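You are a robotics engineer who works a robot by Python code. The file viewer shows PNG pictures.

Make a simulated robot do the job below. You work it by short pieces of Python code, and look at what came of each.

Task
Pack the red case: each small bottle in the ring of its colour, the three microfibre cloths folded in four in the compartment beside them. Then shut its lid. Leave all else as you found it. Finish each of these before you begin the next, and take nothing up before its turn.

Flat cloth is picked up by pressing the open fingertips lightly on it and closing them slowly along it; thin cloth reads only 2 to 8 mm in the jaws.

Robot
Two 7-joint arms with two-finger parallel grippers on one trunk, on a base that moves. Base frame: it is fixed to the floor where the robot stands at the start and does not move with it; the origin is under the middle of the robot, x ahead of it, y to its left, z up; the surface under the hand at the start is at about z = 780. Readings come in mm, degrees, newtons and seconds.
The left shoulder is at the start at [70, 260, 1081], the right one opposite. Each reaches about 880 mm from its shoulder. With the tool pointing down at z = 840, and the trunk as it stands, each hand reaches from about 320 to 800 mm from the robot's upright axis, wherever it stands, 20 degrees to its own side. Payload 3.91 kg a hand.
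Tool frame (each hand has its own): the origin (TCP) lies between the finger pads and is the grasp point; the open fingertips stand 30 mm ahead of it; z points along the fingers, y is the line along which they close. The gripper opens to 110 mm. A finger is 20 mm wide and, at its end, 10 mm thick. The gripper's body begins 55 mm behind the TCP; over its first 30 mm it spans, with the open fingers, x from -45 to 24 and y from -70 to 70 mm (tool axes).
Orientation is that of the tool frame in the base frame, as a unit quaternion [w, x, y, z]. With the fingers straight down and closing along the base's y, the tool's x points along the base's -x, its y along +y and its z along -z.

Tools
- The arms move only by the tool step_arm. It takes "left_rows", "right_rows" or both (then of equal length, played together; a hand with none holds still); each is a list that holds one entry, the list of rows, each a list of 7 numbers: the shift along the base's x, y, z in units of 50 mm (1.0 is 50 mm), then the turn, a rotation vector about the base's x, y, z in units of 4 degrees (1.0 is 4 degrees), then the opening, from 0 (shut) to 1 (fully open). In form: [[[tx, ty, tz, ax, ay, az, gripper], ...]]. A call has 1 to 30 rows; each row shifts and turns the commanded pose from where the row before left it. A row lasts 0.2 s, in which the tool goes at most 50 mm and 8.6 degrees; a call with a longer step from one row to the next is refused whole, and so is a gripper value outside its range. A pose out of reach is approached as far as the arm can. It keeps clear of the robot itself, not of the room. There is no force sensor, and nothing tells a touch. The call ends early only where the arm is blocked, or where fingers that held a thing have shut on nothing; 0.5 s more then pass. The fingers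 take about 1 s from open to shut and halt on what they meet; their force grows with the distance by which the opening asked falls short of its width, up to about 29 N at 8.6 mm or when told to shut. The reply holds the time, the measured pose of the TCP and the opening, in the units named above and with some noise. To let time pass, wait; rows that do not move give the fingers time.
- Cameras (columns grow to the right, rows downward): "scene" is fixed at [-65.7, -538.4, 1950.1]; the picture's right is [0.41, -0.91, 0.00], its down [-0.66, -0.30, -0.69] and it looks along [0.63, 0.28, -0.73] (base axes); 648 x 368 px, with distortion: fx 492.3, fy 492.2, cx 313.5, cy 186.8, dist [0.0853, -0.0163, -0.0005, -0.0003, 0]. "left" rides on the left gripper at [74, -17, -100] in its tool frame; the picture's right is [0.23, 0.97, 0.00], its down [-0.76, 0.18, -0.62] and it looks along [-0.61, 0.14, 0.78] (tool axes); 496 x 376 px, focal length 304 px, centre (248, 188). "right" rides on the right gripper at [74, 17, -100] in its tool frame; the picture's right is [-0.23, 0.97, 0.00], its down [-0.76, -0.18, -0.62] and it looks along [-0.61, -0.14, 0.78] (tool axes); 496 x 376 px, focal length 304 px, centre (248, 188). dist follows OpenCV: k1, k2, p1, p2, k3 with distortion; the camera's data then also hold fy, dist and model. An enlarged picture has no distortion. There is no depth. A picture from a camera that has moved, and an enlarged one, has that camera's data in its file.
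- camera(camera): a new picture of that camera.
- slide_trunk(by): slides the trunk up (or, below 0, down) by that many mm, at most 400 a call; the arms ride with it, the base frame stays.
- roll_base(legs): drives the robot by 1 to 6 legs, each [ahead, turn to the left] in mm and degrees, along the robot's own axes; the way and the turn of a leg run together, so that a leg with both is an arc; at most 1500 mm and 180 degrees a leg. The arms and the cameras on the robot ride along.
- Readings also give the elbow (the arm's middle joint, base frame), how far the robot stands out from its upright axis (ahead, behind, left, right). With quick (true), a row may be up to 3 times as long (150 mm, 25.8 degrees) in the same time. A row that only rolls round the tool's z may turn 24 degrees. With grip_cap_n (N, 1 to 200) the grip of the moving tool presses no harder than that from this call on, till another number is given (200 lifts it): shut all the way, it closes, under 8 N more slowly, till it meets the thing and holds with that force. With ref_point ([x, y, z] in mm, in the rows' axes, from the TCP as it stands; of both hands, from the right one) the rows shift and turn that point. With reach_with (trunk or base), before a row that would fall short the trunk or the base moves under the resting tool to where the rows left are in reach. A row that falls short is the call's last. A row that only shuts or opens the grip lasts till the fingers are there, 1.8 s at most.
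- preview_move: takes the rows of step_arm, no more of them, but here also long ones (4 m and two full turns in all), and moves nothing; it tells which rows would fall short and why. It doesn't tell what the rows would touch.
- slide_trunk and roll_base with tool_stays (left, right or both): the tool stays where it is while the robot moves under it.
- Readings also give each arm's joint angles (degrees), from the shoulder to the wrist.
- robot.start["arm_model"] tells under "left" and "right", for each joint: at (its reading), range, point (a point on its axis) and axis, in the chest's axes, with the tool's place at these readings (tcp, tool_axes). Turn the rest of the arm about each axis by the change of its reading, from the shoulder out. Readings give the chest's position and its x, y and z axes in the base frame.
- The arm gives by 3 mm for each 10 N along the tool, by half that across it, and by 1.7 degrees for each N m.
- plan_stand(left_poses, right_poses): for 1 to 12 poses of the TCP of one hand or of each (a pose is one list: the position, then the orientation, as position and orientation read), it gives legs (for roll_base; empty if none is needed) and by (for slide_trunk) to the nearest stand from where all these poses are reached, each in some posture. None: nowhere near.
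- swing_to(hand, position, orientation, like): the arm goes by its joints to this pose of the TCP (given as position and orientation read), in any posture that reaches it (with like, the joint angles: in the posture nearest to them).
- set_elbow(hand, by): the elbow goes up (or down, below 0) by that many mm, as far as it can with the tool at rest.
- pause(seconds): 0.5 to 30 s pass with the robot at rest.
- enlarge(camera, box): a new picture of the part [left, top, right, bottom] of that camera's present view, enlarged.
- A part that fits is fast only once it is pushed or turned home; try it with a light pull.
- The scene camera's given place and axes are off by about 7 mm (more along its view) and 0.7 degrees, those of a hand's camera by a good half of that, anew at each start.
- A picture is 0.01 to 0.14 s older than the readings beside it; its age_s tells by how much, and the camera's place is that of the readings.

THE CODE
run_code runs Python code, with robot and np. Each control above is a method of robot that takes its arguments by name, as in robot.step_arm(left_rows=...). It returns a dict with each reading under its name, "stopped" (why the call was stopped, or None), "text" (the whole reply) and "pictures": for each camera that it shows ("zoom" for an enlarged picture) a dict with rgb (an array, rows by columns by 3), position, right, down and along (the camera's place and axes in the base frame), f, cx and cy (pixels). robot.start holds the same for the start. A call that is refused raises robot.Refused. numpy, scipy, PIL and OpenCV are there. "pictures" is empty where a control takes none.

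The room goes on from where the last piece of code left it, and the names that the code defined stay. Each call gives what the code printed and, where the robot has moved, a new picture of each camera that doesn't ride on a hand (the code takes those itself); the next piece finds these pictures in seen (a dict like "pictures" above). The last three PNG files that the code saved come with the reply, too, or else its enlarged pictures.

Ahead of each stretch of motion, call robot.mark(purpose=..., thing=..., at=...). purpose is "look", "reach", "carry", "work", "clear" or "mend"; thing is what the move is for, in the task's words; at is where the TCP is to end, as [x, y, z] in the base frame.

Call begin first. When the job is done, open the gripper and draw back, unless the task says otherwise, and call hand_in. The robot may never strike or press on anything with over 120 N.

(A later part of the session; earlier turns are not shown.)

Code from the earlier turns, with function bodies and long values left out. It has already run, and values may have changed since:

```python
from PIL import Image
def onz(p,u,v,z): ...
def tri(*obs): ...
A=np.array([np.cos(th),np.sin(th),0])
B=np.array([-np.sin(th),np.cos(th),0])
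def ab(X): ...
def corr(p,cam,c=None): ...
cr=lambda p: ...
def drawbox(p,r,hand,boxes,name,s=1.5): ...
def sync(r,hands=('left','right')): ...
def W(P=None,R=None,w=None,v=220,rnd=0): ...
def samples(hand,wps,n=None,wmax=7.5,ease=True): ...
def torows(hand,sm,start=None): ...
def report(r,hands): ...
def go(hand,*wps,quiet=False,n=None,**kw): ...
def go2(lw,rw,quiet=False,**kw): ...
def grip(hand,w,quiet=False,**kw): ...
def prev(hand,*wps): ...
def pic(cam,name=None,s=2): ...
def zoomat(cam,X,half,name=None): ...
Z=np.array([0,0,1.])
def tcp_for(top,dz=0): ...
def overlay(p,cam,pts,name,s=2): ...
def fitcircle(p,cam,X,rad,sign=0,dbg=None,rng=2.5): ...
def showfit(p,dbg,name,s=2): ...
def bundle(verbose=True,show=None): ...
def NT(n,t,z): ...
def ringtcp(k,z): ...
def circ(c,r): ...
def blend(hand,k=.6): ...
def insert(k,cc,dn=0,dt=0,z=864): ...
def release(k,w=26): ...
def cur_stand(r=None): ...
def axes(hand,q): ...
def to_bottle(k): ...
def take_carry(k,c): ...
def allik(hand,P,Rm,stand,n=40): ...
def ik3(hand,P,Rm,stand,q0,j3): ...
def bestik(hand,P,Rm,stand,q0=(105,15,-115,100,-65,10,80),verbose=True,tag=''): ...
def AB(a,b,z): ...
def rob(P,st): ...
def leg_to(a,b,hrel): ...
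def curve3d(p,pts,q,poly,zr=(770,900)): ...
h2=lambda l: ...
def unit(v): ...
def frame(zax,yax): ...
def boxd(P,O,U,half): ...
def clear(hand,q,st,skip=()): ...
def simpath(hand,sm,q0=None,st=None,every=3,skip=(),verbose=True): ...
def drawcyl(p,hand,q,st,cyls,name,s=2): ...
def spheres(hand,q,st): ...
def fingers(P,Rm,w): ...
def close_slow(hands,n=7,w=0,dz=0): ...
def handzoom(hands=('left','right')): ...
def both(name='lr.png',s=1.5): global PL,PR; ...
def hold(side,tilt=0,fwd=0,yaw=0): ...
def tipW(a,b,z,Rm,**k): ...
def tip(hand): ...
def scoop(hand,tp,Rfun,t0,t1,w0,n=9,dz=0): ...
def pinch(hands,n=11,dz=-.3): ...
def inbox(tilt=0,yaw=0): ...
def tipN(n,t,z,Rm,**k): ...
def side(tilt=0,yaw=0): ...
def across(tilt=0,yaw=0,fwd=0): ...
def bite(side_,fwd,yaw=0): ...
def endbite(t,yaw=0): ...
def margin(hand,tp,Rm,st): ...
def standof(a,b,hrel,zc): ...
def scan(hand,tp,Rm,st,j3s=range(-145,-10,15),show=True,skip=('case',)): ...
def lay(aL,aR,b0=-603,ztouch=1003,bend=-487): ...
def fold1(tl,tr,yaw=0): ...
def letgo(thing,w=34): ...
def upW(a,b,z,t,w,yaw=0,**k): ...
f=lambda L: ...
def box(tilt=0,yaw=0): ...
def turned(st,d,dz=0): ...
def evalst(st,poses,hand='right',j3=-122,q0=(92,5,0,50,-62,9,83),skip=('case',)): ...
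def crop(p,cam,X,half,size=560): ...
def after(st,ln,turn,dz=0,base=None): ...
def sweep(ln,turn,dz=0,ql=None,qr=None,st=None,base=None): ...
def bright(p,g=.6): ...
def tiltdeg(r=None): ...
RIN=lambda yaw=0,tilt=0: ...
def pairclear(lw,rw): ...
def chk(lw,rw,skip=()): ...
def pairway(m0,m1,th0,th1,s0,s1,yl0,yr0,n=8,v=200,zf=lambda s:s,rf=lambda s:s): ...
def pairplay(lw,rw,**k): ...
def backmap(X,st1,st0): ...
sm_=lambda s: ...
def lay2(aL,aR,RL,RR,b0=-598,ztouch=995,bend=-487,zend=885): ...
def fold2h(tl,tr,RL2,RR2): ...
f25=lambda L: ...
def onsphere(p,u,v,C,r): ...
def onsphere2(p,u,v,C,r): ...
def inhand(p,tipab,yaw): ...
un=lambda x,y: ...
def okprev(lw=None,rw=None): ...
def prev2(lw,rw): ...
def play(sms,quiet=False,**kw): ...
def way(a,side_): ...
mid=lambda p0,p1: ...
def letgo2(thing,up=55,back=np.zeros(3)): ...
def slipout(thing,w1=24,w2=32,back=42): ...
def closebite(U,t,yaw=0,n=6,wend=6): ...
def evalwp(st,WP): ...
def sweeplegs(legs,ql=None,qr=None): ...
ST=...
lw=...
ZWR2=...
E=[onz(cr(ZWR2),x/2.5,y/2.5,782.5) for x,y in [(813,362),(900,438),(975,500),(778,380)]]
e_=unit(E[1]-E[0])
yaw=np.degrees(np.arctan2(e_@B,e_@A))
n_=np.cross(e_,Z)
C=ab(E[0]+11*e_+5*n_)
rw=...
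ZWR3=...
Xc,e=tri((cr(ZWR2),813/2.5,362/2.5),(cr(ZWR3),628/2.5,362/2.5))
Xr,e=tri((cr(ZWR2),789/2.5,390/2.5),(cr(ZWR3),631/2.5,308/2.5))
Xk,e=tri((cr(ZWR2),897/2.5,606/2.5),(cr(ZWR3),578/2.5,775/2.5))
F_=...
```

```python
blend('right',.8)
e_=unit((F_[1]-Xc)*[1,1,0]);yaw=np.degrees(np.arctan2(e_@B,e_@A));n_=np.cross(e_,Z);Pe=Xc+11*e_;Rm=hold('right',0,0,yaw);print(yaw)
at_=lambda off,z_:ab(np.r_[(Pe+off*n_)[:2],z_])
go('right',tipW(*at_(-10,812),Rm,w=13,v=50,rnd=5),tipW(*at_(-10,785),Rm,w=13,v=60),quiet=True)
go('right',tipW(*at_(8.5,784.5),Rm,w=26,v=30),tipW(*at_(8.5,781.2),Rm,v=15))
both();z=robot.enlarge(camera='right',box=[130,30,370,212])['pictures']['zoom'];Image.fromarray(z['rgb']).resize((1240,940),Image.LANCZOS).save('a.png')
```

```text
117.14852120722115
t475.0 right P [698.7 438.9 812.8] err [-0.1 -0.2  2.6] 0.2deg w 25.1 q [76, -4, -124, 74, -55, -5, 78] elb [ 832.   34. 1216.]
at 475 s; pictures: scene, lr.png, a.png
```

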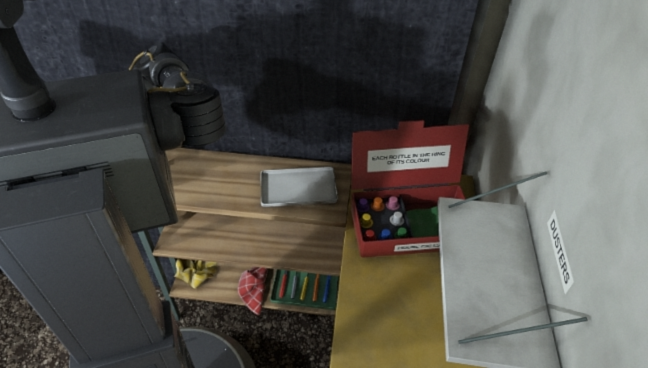

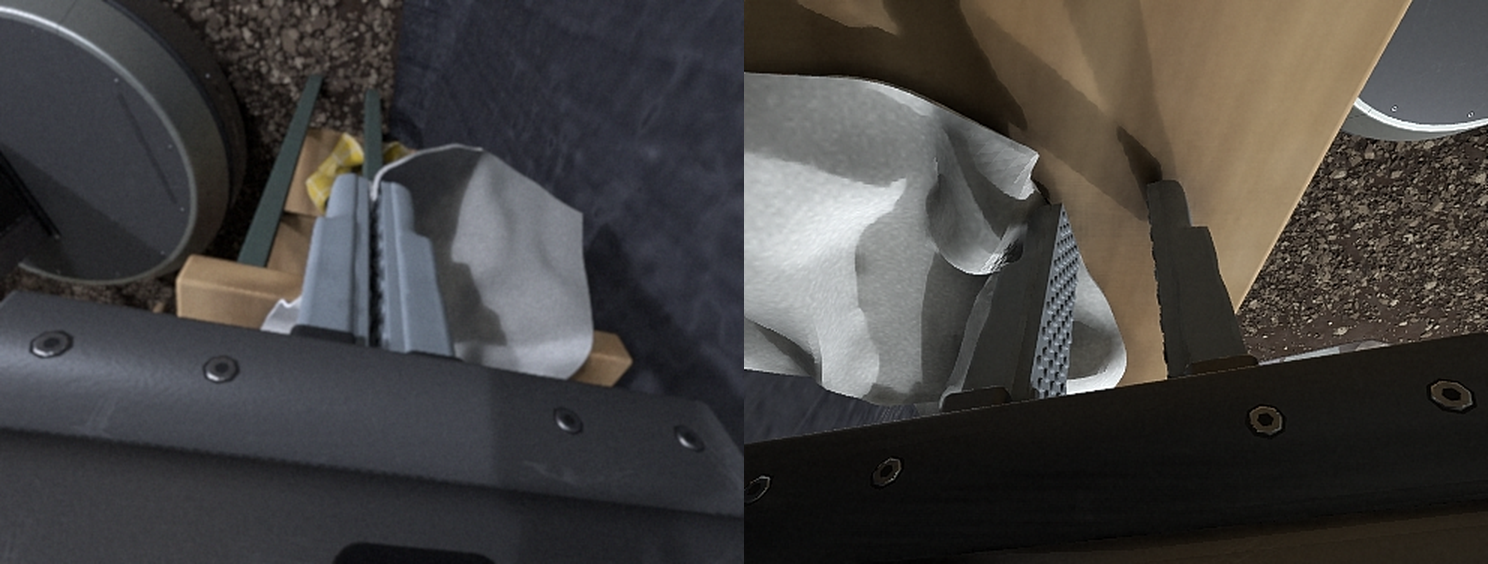

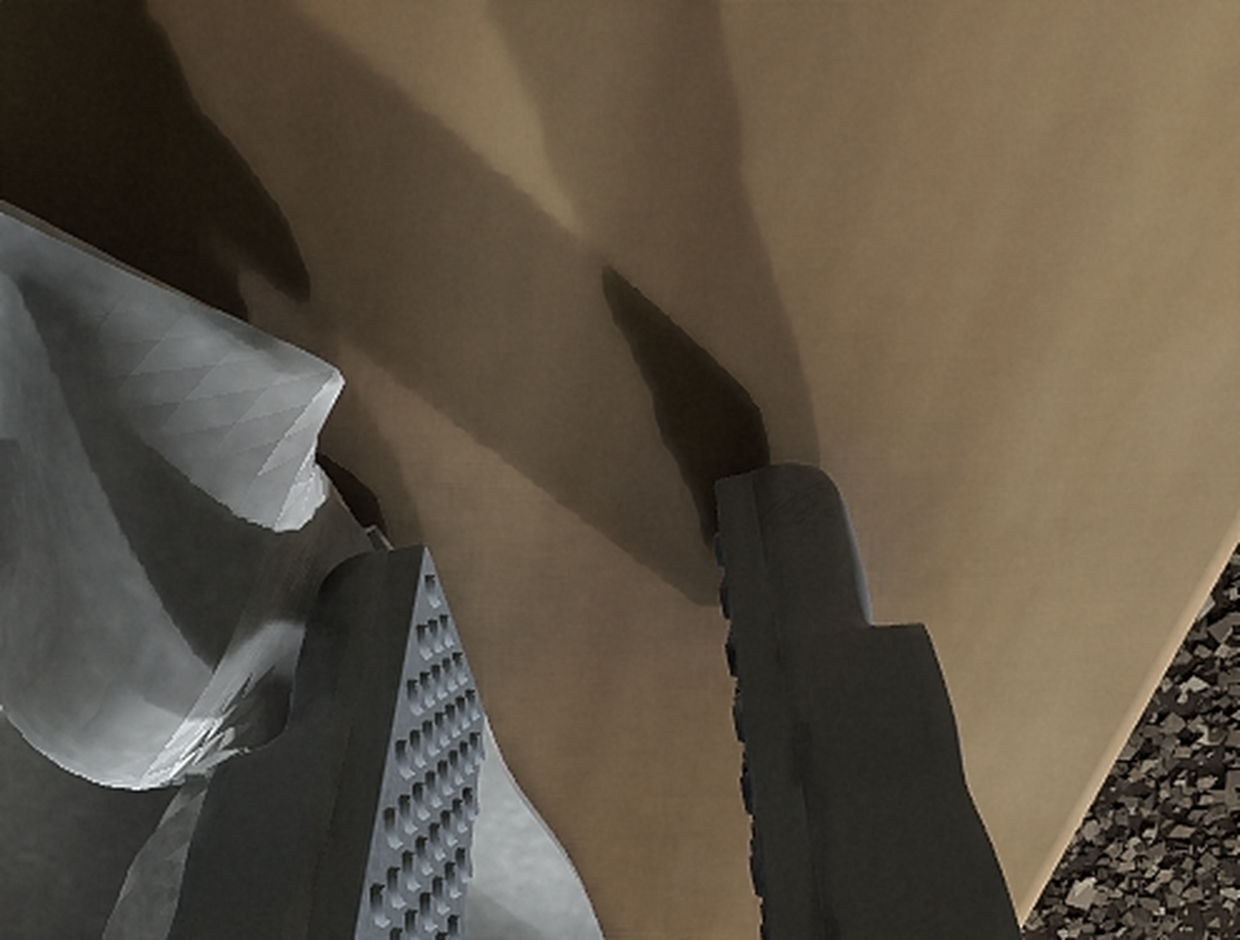

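```python
robot.mark(purpose='mend',thing='white microfibre cloth',at=AB(*at_(0,835)).tolist())
go('right',tipW(*at_(-27,782),Rm,v=40),quiet=True)
go('right',tipW(*at_(-29,800),Rm,v=50,rnd=5),tipW(*at_(-12,822),Rm,w=36,v=70))
both();z=robot.enlarge(camera='right',box=[130,30,370,212])['pictures']['zoom'];Image.fromarray(z['rgb']).resize((1240,940),Image.LANCZOS).save('a.png');ZWR4=z
```

```text
t478.4 right P [684.4 423.9 851.9] err [ 0.4 -1.   0.9] 0.3deg w 36.3 q [80, -2, -120, 85, -60, -8, 85] elb [ 847.   22. 1239.]
at 478 s; pictures: scene, lr.png, a.png
```

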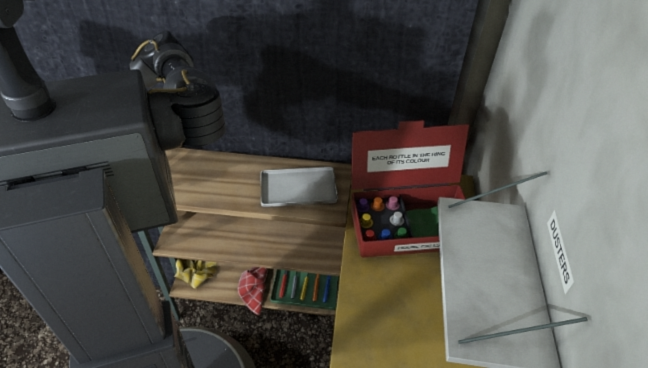

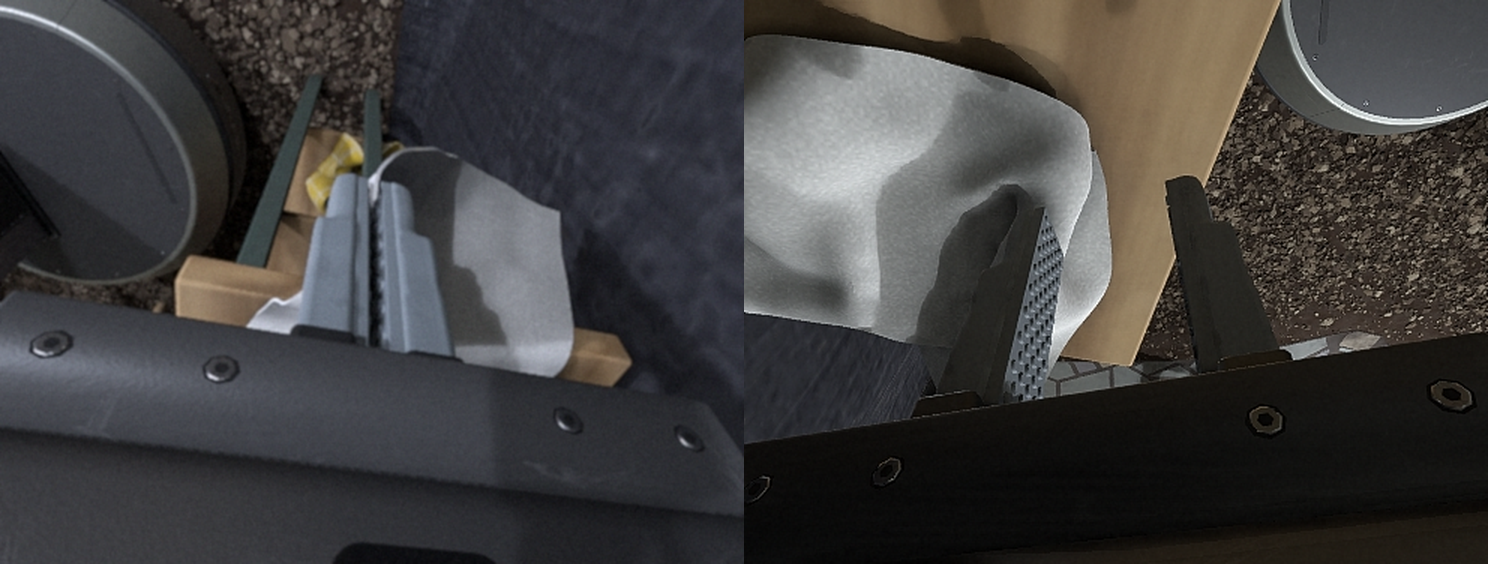

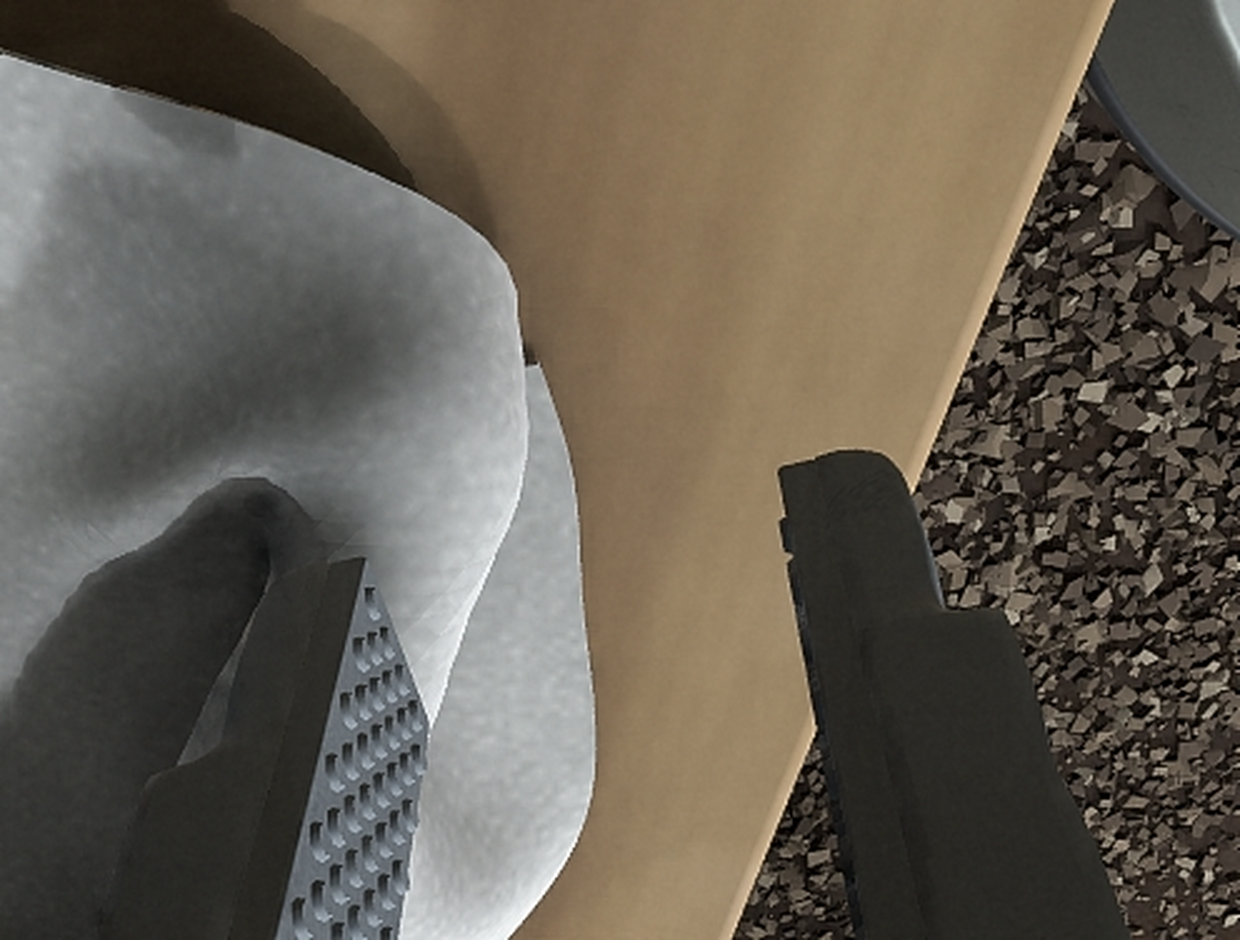

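```python
st=cur_stand()
for tp,tl,yw in [((765,215,935),65,105),((765,215,935),65,85),((765,215,935),65,125),((740,215,935),65,105),((775,130,965),58,105)]:
    Rm=hold('right',tl,0,yw);o=[]
    for j3 in (-122,-102):
        q,e,m,pts=ik3('right',AB(*tp)-29*Rm[:,2],Rm,st,np.array([70,30,0,110,-10,0,60.]),j3);o+=[q.round(),round(e),round(m),clear('right',q,st)[0]]
    print(tp,tl,yw,*o)
lw=[tipW(800,370,930,hold('left',0,0,95),v=150,rnd=50),tipW(755,305,1050,hold('left',0,0,102),v=140,rnd=30),tipW(745,295,1132,hold('left',0,0,105),v=90)]
rw=[tipW(765,160,900,hold('right',25,0,110),v=110,rnd=30),tipW(760,115,955,hold('right',60,0,105),w=40,v=80)]
chk(lw,rw);print(okprev(lw,rw))
```

```text
(765, 215, 935) 65 105 [  70.   36. -122.  109.   10.   -1.   59.] 0 25 (59, 'back', 'elbow') [  59.   40. -102.  109.   -5.   -1.   54.] 0 35 (83, 'back', 'elbow')
(765, 215, 935) 65 85 [  63.   36. -122.  118.   25.  -27.   55.] 0 25 (75, 'back', 'elbow') [  50.   40. -102.  118.   11.  -26.   51.] 0 26 (106, 'back', 'elbow')
(765, 215, 935) 65 125 [  75.   32. -122.   96.    0.   24.   56.] 0 25 (50, 'back', 'elbow') [  65.   35. -102.   96.  -18.   23.   48.] 0 45 (58, 'back', 'J5')
(740, 215, 935) 65 105 [  69.   36. -122.  112.   11.   -5.   57.] 0 25 (62, 'back', 'elbow') [  57.   40. -102.  112.   -4.   -5.   53.] 0 32 (87, 'back', 'elbow')
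(775, 130, 965) 58 105 [  77.   50. -122.  121.   -1.   -2.   59.] 0 23 (69, 'back', 'elbow') [  64.   53. -102.  121.  -14.   -3.   57.] 0 23 (90, 'back', 'elbow')
left rows 15 end q [110.  11. -97. 109. -81.  18.  88.] elb [ 618.  496. 1450.] err 0.0 [(130, 'back', 'housing', 0), (148, 'shelf', 'housing', 0), (736, 'lid', 'housing', 10)]
right rows 11 end q [  64.   55. -107.  122.   -8.   -2.   53.] elb [ 844. -341. 1209.] err 0.0 [(44, 'back', 'elbow', 4), (130, 'shelf', 'housing', 0), (138, 'lid', 'elbow', 10)]
pair (95, 'housing', 'housing', 0)
every row is in reach
True
at 478 s; pictures: scene
```

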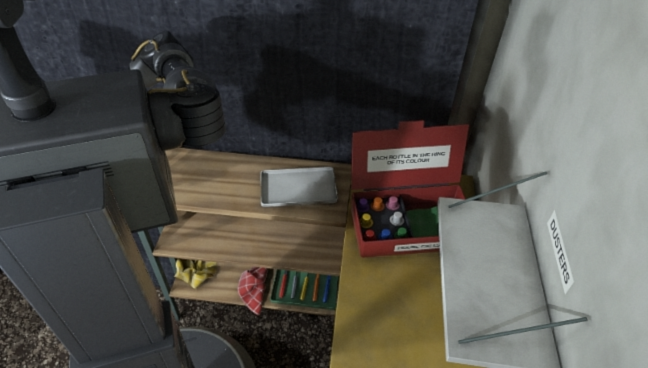

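```python
robot.mark(purpose='carry',thing='white microfibre cloth',at=lw[-1]['P'].tolist())
go2(lw,rw);both();z=robot.enlarge(camera='right',box=[90,0,407,240])['pictures']['zoom'];bright(z,.9).resize((1240,940),Image.LANCZOS).rotate(180).save('a.png');ZH1=z;print(tip('left'),ST['left_width'])
```

```text
t482.2 left P [ 630.9  495.8 1160.2] err [ 1.2  0.3 -0.8] 0.4deg w 2.5 q [118, 9, -109, 110, -68, 22, 90] elb [ 605.  479. 1493.]
t482.2 right P [709.2 305.4 969.8] err [ 0.6 -0.5  0.3] 0.2deg w 39.3 q [64, 55, -108, 122, -8, -2, 53] elb [ 842. -342. 1209.]
[ 745.  295. 1132.] 2.5
at 483 s; pictures: scene, lr.png, a.png
```

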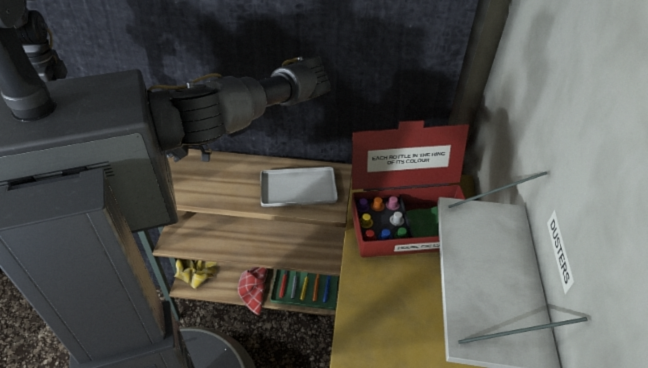

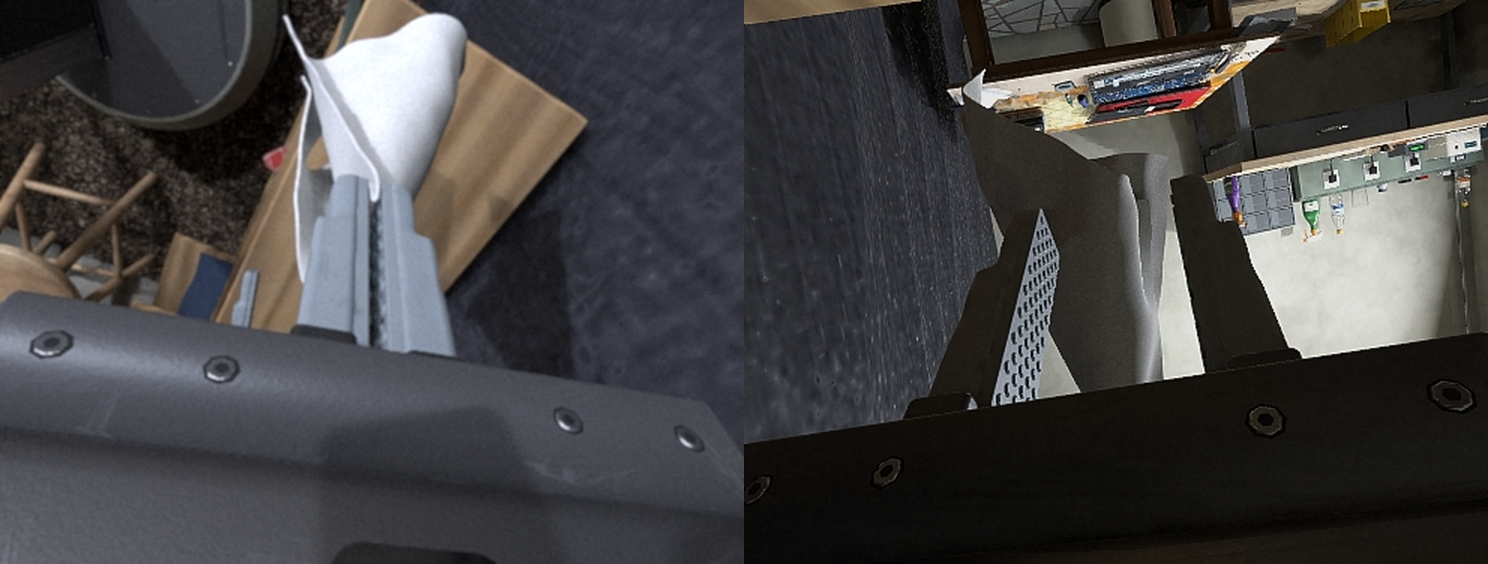

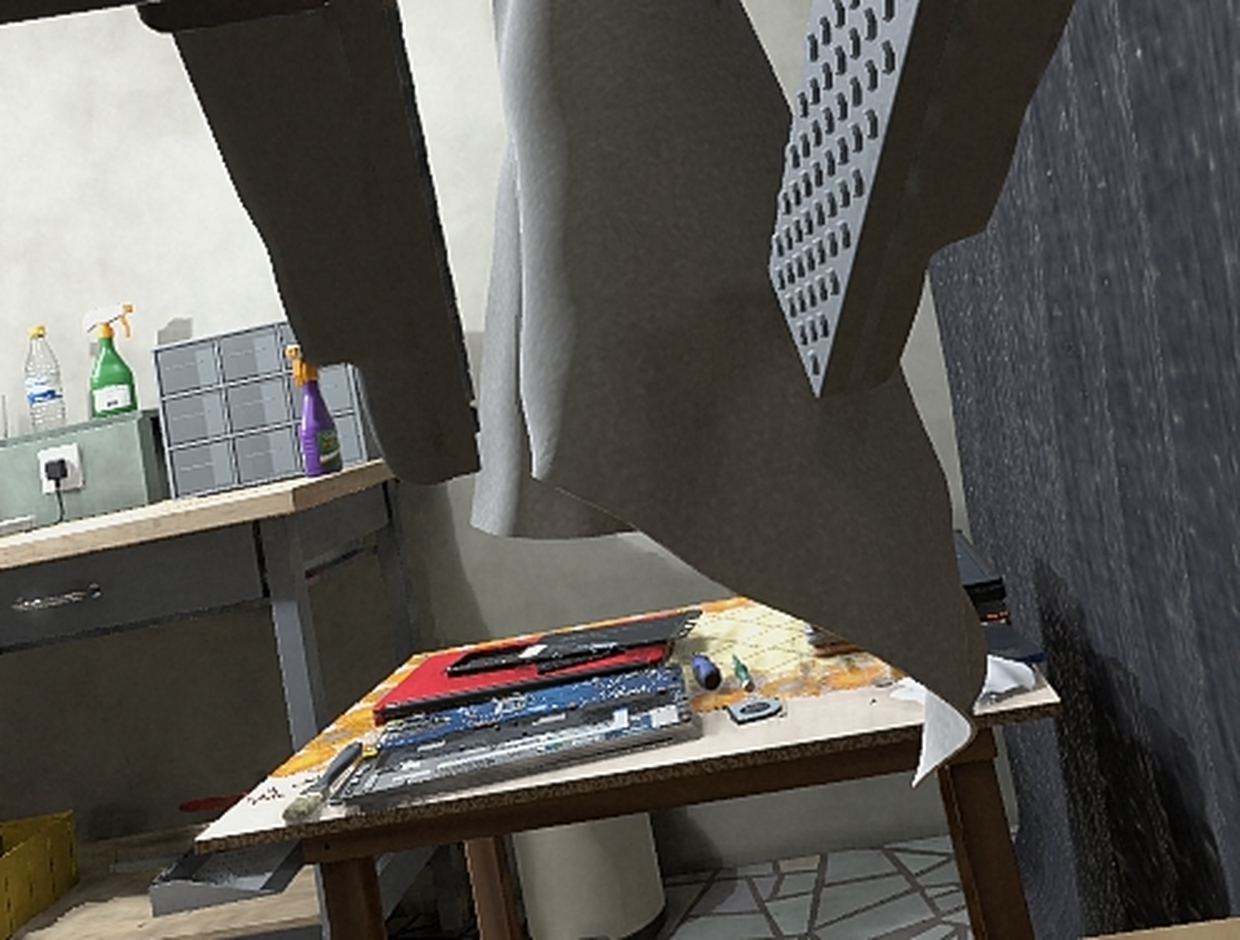

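```python
ST=robot.pause(seconds=4);both()
z=robot.enlarge(camera='right',box=[90,0,407,240])['pictures']['zoom'];bright(z,.8).resize((1240,940),Image.LANCZOS).rotate(180).save('a.png');ZH1=z
z=robot.enlarge(camera='left',box=[110,0,400,220])['pictures']['zoom'];bright(z,1.2).resize((1240,940),Image.LANCZOS).save('b.png');ZH1L=z
```

```text
at 492 s; pictures: scene, lr.png, a.png, b.png
```

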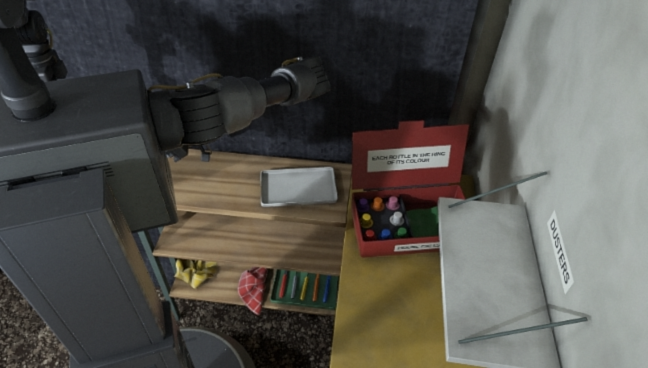

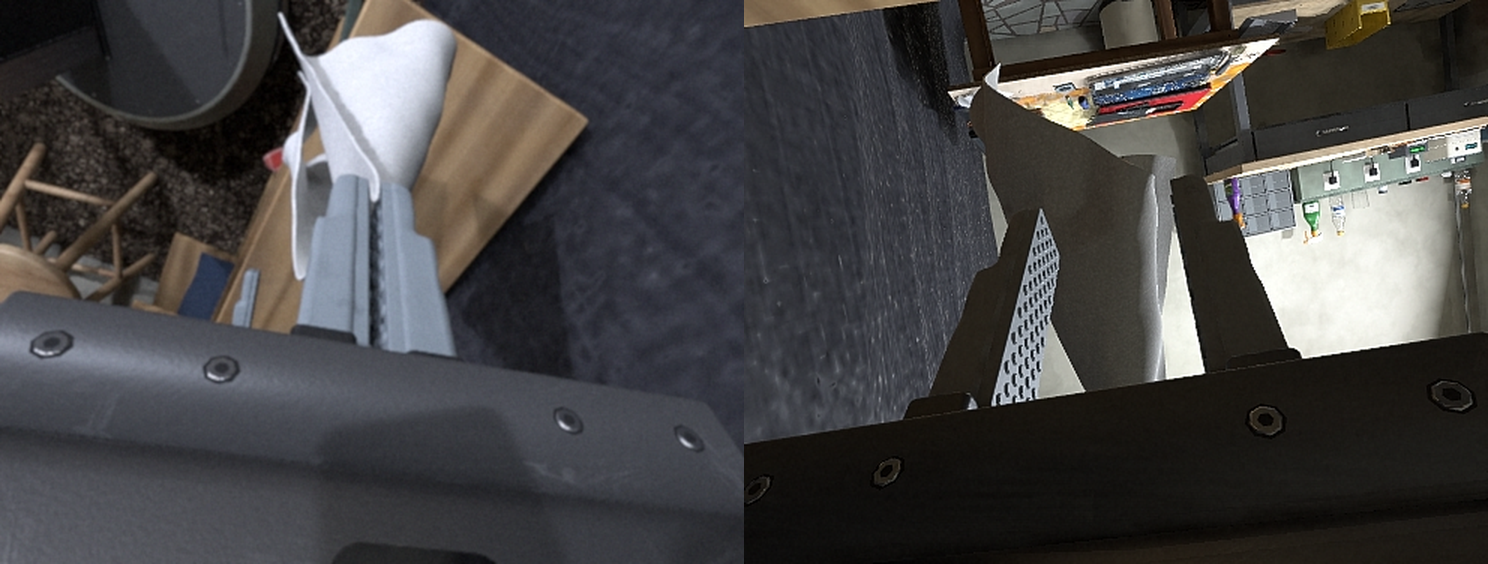

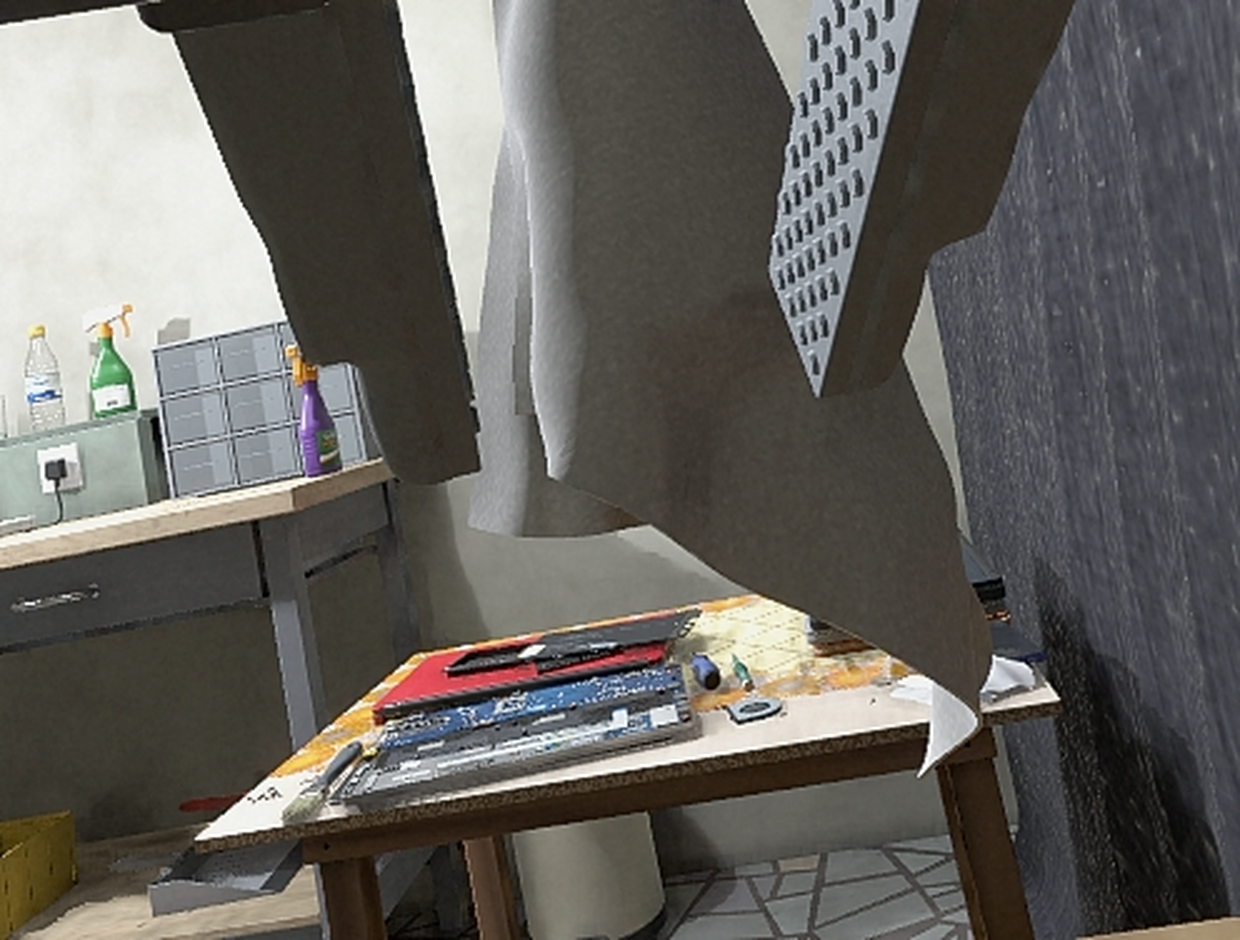

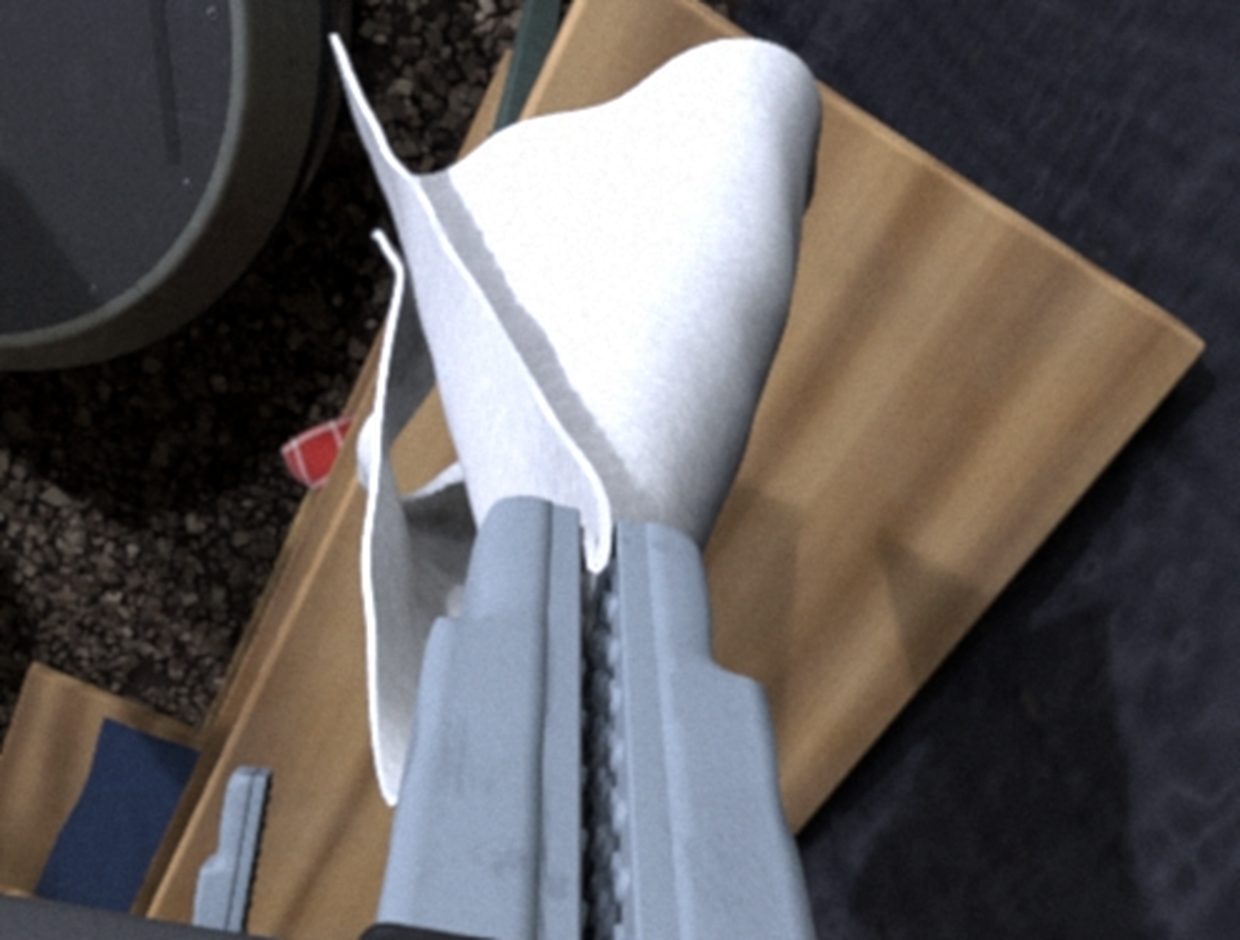

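```python
import inspect
both()
```

```text
at 492 s; pictures: lr.png
```

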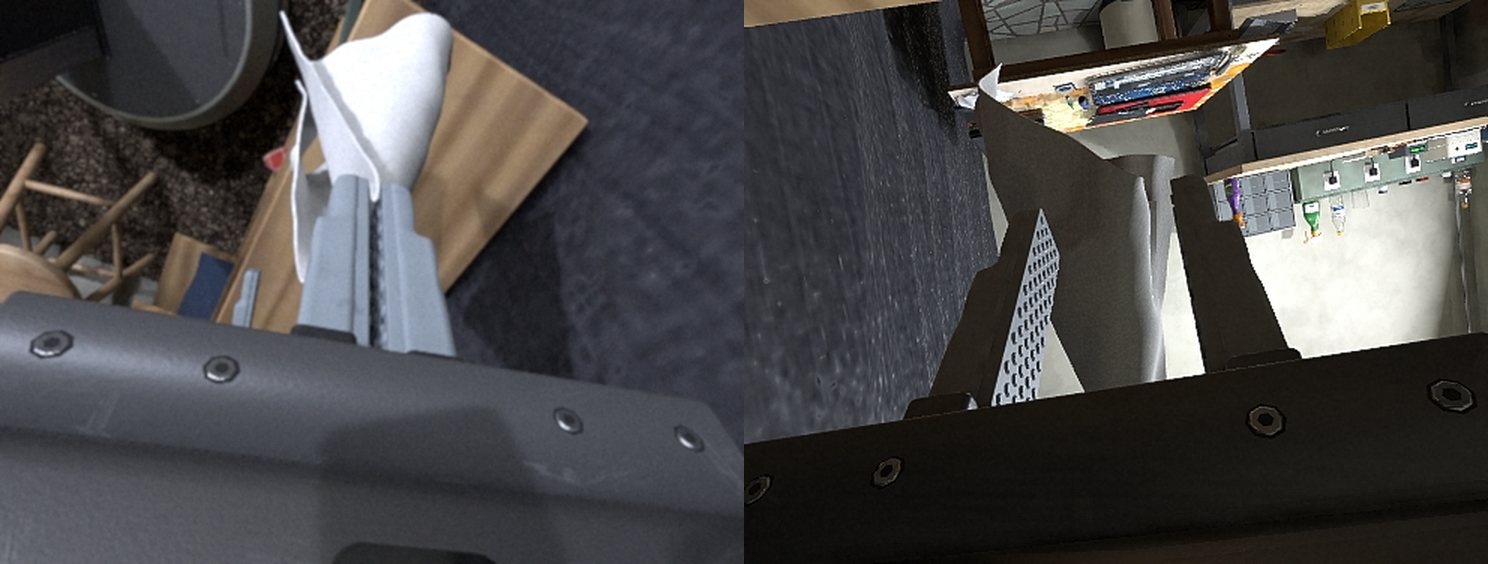

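```python
print(tip('left'),tip('right'))
ZL=robot.enlarge(camera='left',box=[150,0,390,200])['pictures']['zoom']
ZR=robot.enlarge(camera='right',box=[110,20,360,270])['pictures']['zoom']
print(ZL['rgb'].shape,ZR['rgb'].shape)
def sv(p,name,s=2.5,g=1.0,rot=False):
    im=np.clip((p['rgb']/255.)**g,0,1)
    im=Image.fromarray((im*255).astype('uint8'));im=im.resize((int(im.width*s),int(im.height*s)),Image.LANCZOS)
    if rot: im=im.rotate(180)
    im.save(name)
sv(ZL,'l.png',2.5,1.3);sv(ZR,'r.png',2.5,.55)
ZS=zoomat('scene',AB(745,295,950),60);sv(ZS,'s.png',2,.8)
```

```text
[ 745.  295. 1132.] [760. 115. 955.]
(376, 496, 3) (376, 496, 3)
at 492 s; pictures: l.png, r.png, s.png
```

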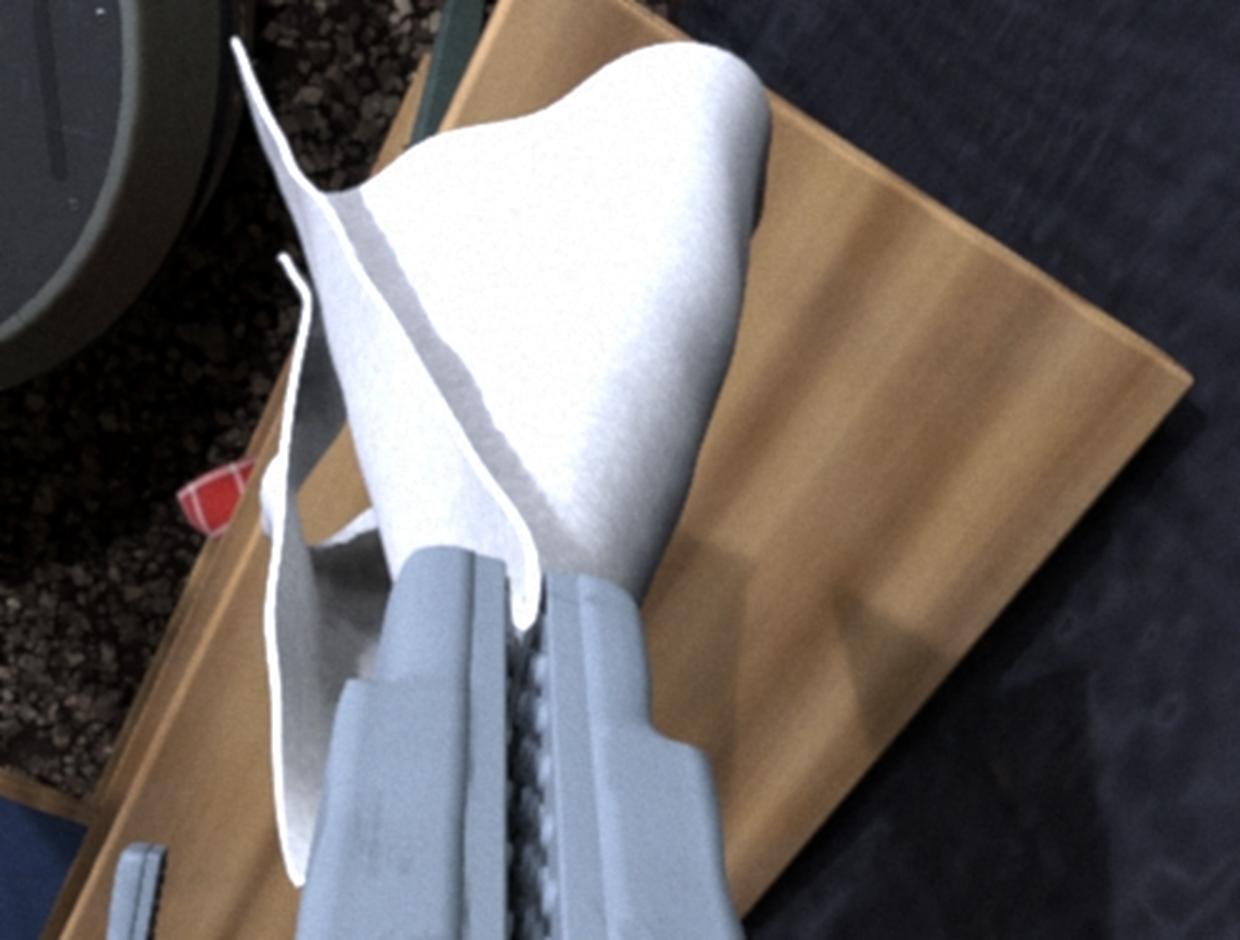

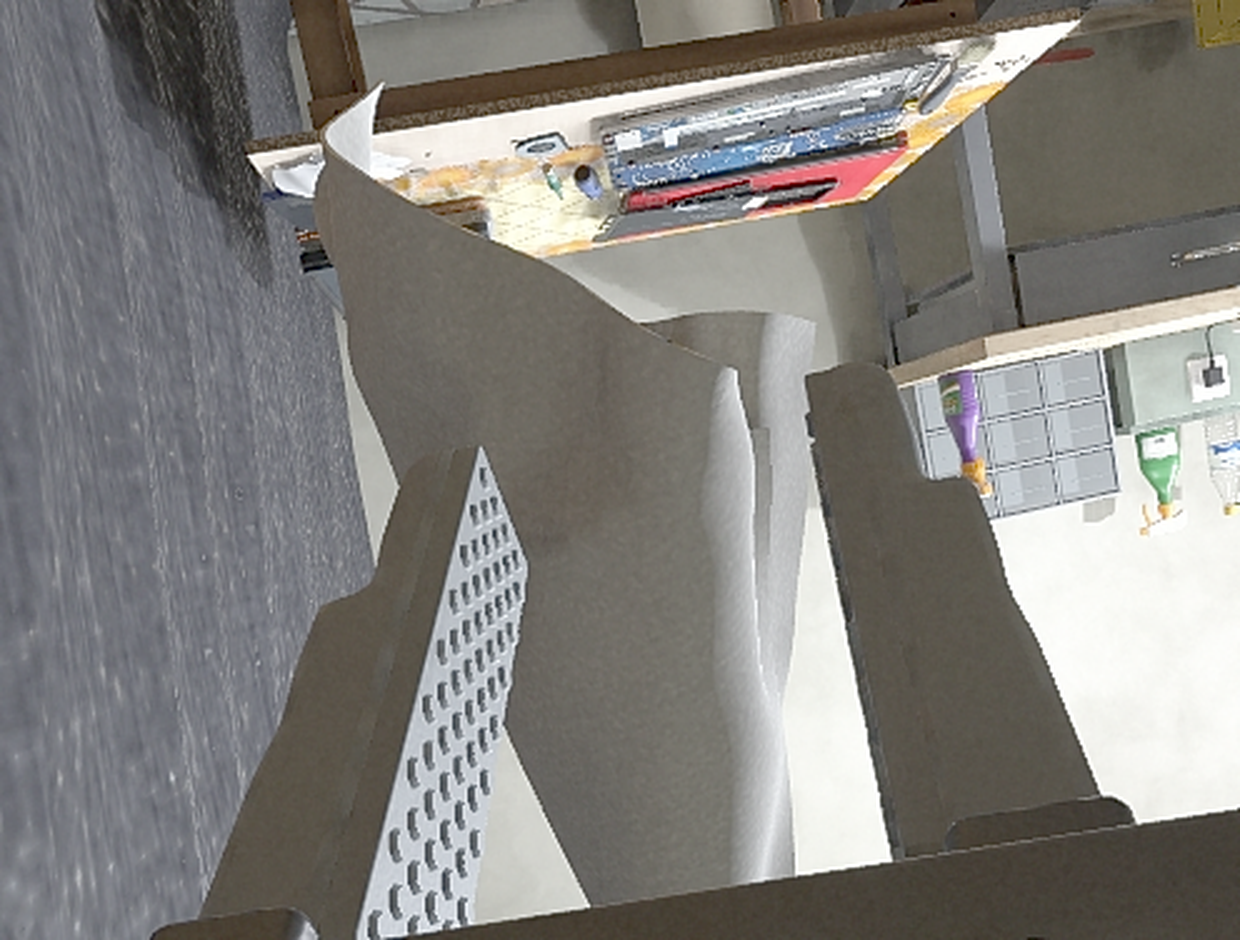

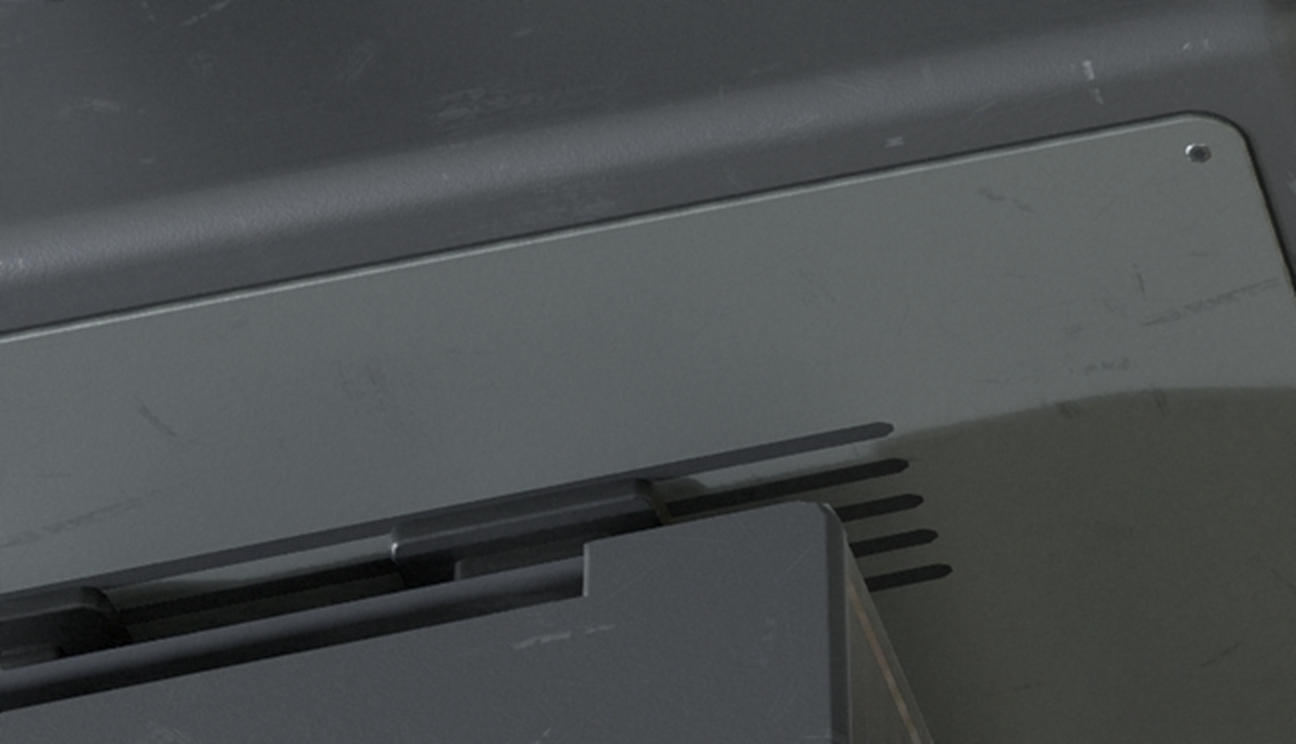

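```python
zl=corr(ZL,'left');zr=corr(ZR,'right')
Lp={'side':(236,40),'heldc':(283,257),'bend':(307,293),'fold':(297,883),'bulge':(263,500),'sidebend':(325,195)}
Rp={'far':(815,322),'vertex':(737,372),'small':(770,428),'bottom':(383,85),'v2':(765,313)}
for k,(x,y) in Lp.items():
    for j,(u,v) in Rp.items():
        X,e=tri((zl,x/2.5,y/2.5),(zr,u/2.5,v/2.5))
        if e[0]<8: print(k,j,ab(X).round(0),e,'dist from pinch',np.linalg.norm(ab(X)-tip('left')).round(0))
ZR2=robot.enlarge(camera='right',box=[225,85,315,205])['pictures']['zoom'];sv(ZR2,'r.png',2.5,.55)
```

```text
side far [684. 291. 921.] [0.2, 0.2] dist from pinch 220.0
side small [693. 298. 948.] [7.0, 7.0] dist from pinch 191.0
side v2 [690. 292. 917.] [6.8, 6.8] dist from pinch 222.0
heldc far [702. 255. 924.] [7.4, 7.4] dist from pinch 216.0
heldc vertex [712. 260. 933.] [2.9, 2.9] dist from pinch 205.0
heldc small [709. 264. 948.] [0.5, 0.5] dist from pinch 190.0
heldc v2 [708. 255. 920.] [1.4, 1.4] dist from pinch 218.0
bend vertex [717. 255. 933.] [0.3, 0.3] dist from pinch 205.0
bend small [714. 259. 948.] [3.5, 3.5] dist from pinch 190.0
bend v2 [713. 250. 921.] [4.7, 4.7] dist from pinch 218.0
fold bottom [784.  85. 914.] [1.2, 1.2] dist from pinch 306.0
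bulge vertex [727. 207. 937.] [0.1, 0.1] dist from pinch 215.0
bulge small [724. 212. 949.] [2.6, 2.6] dist from pinch 202.0
bulge v2 [724. 201. 927.] [3.4, 3.4] dist from pinch 227.0
sidebend vertex [712. 275. 932.] [0.2, 0.2] dist from pinch 204.0
sidebend small [709. 278. 948.] [3.7, 3.7] dist from pinch 188.0
sidebend v2 [708. 270. 918.] [4.9, 4.9] dist from pinch 218.0
at 492 s; pictures: r.png
```

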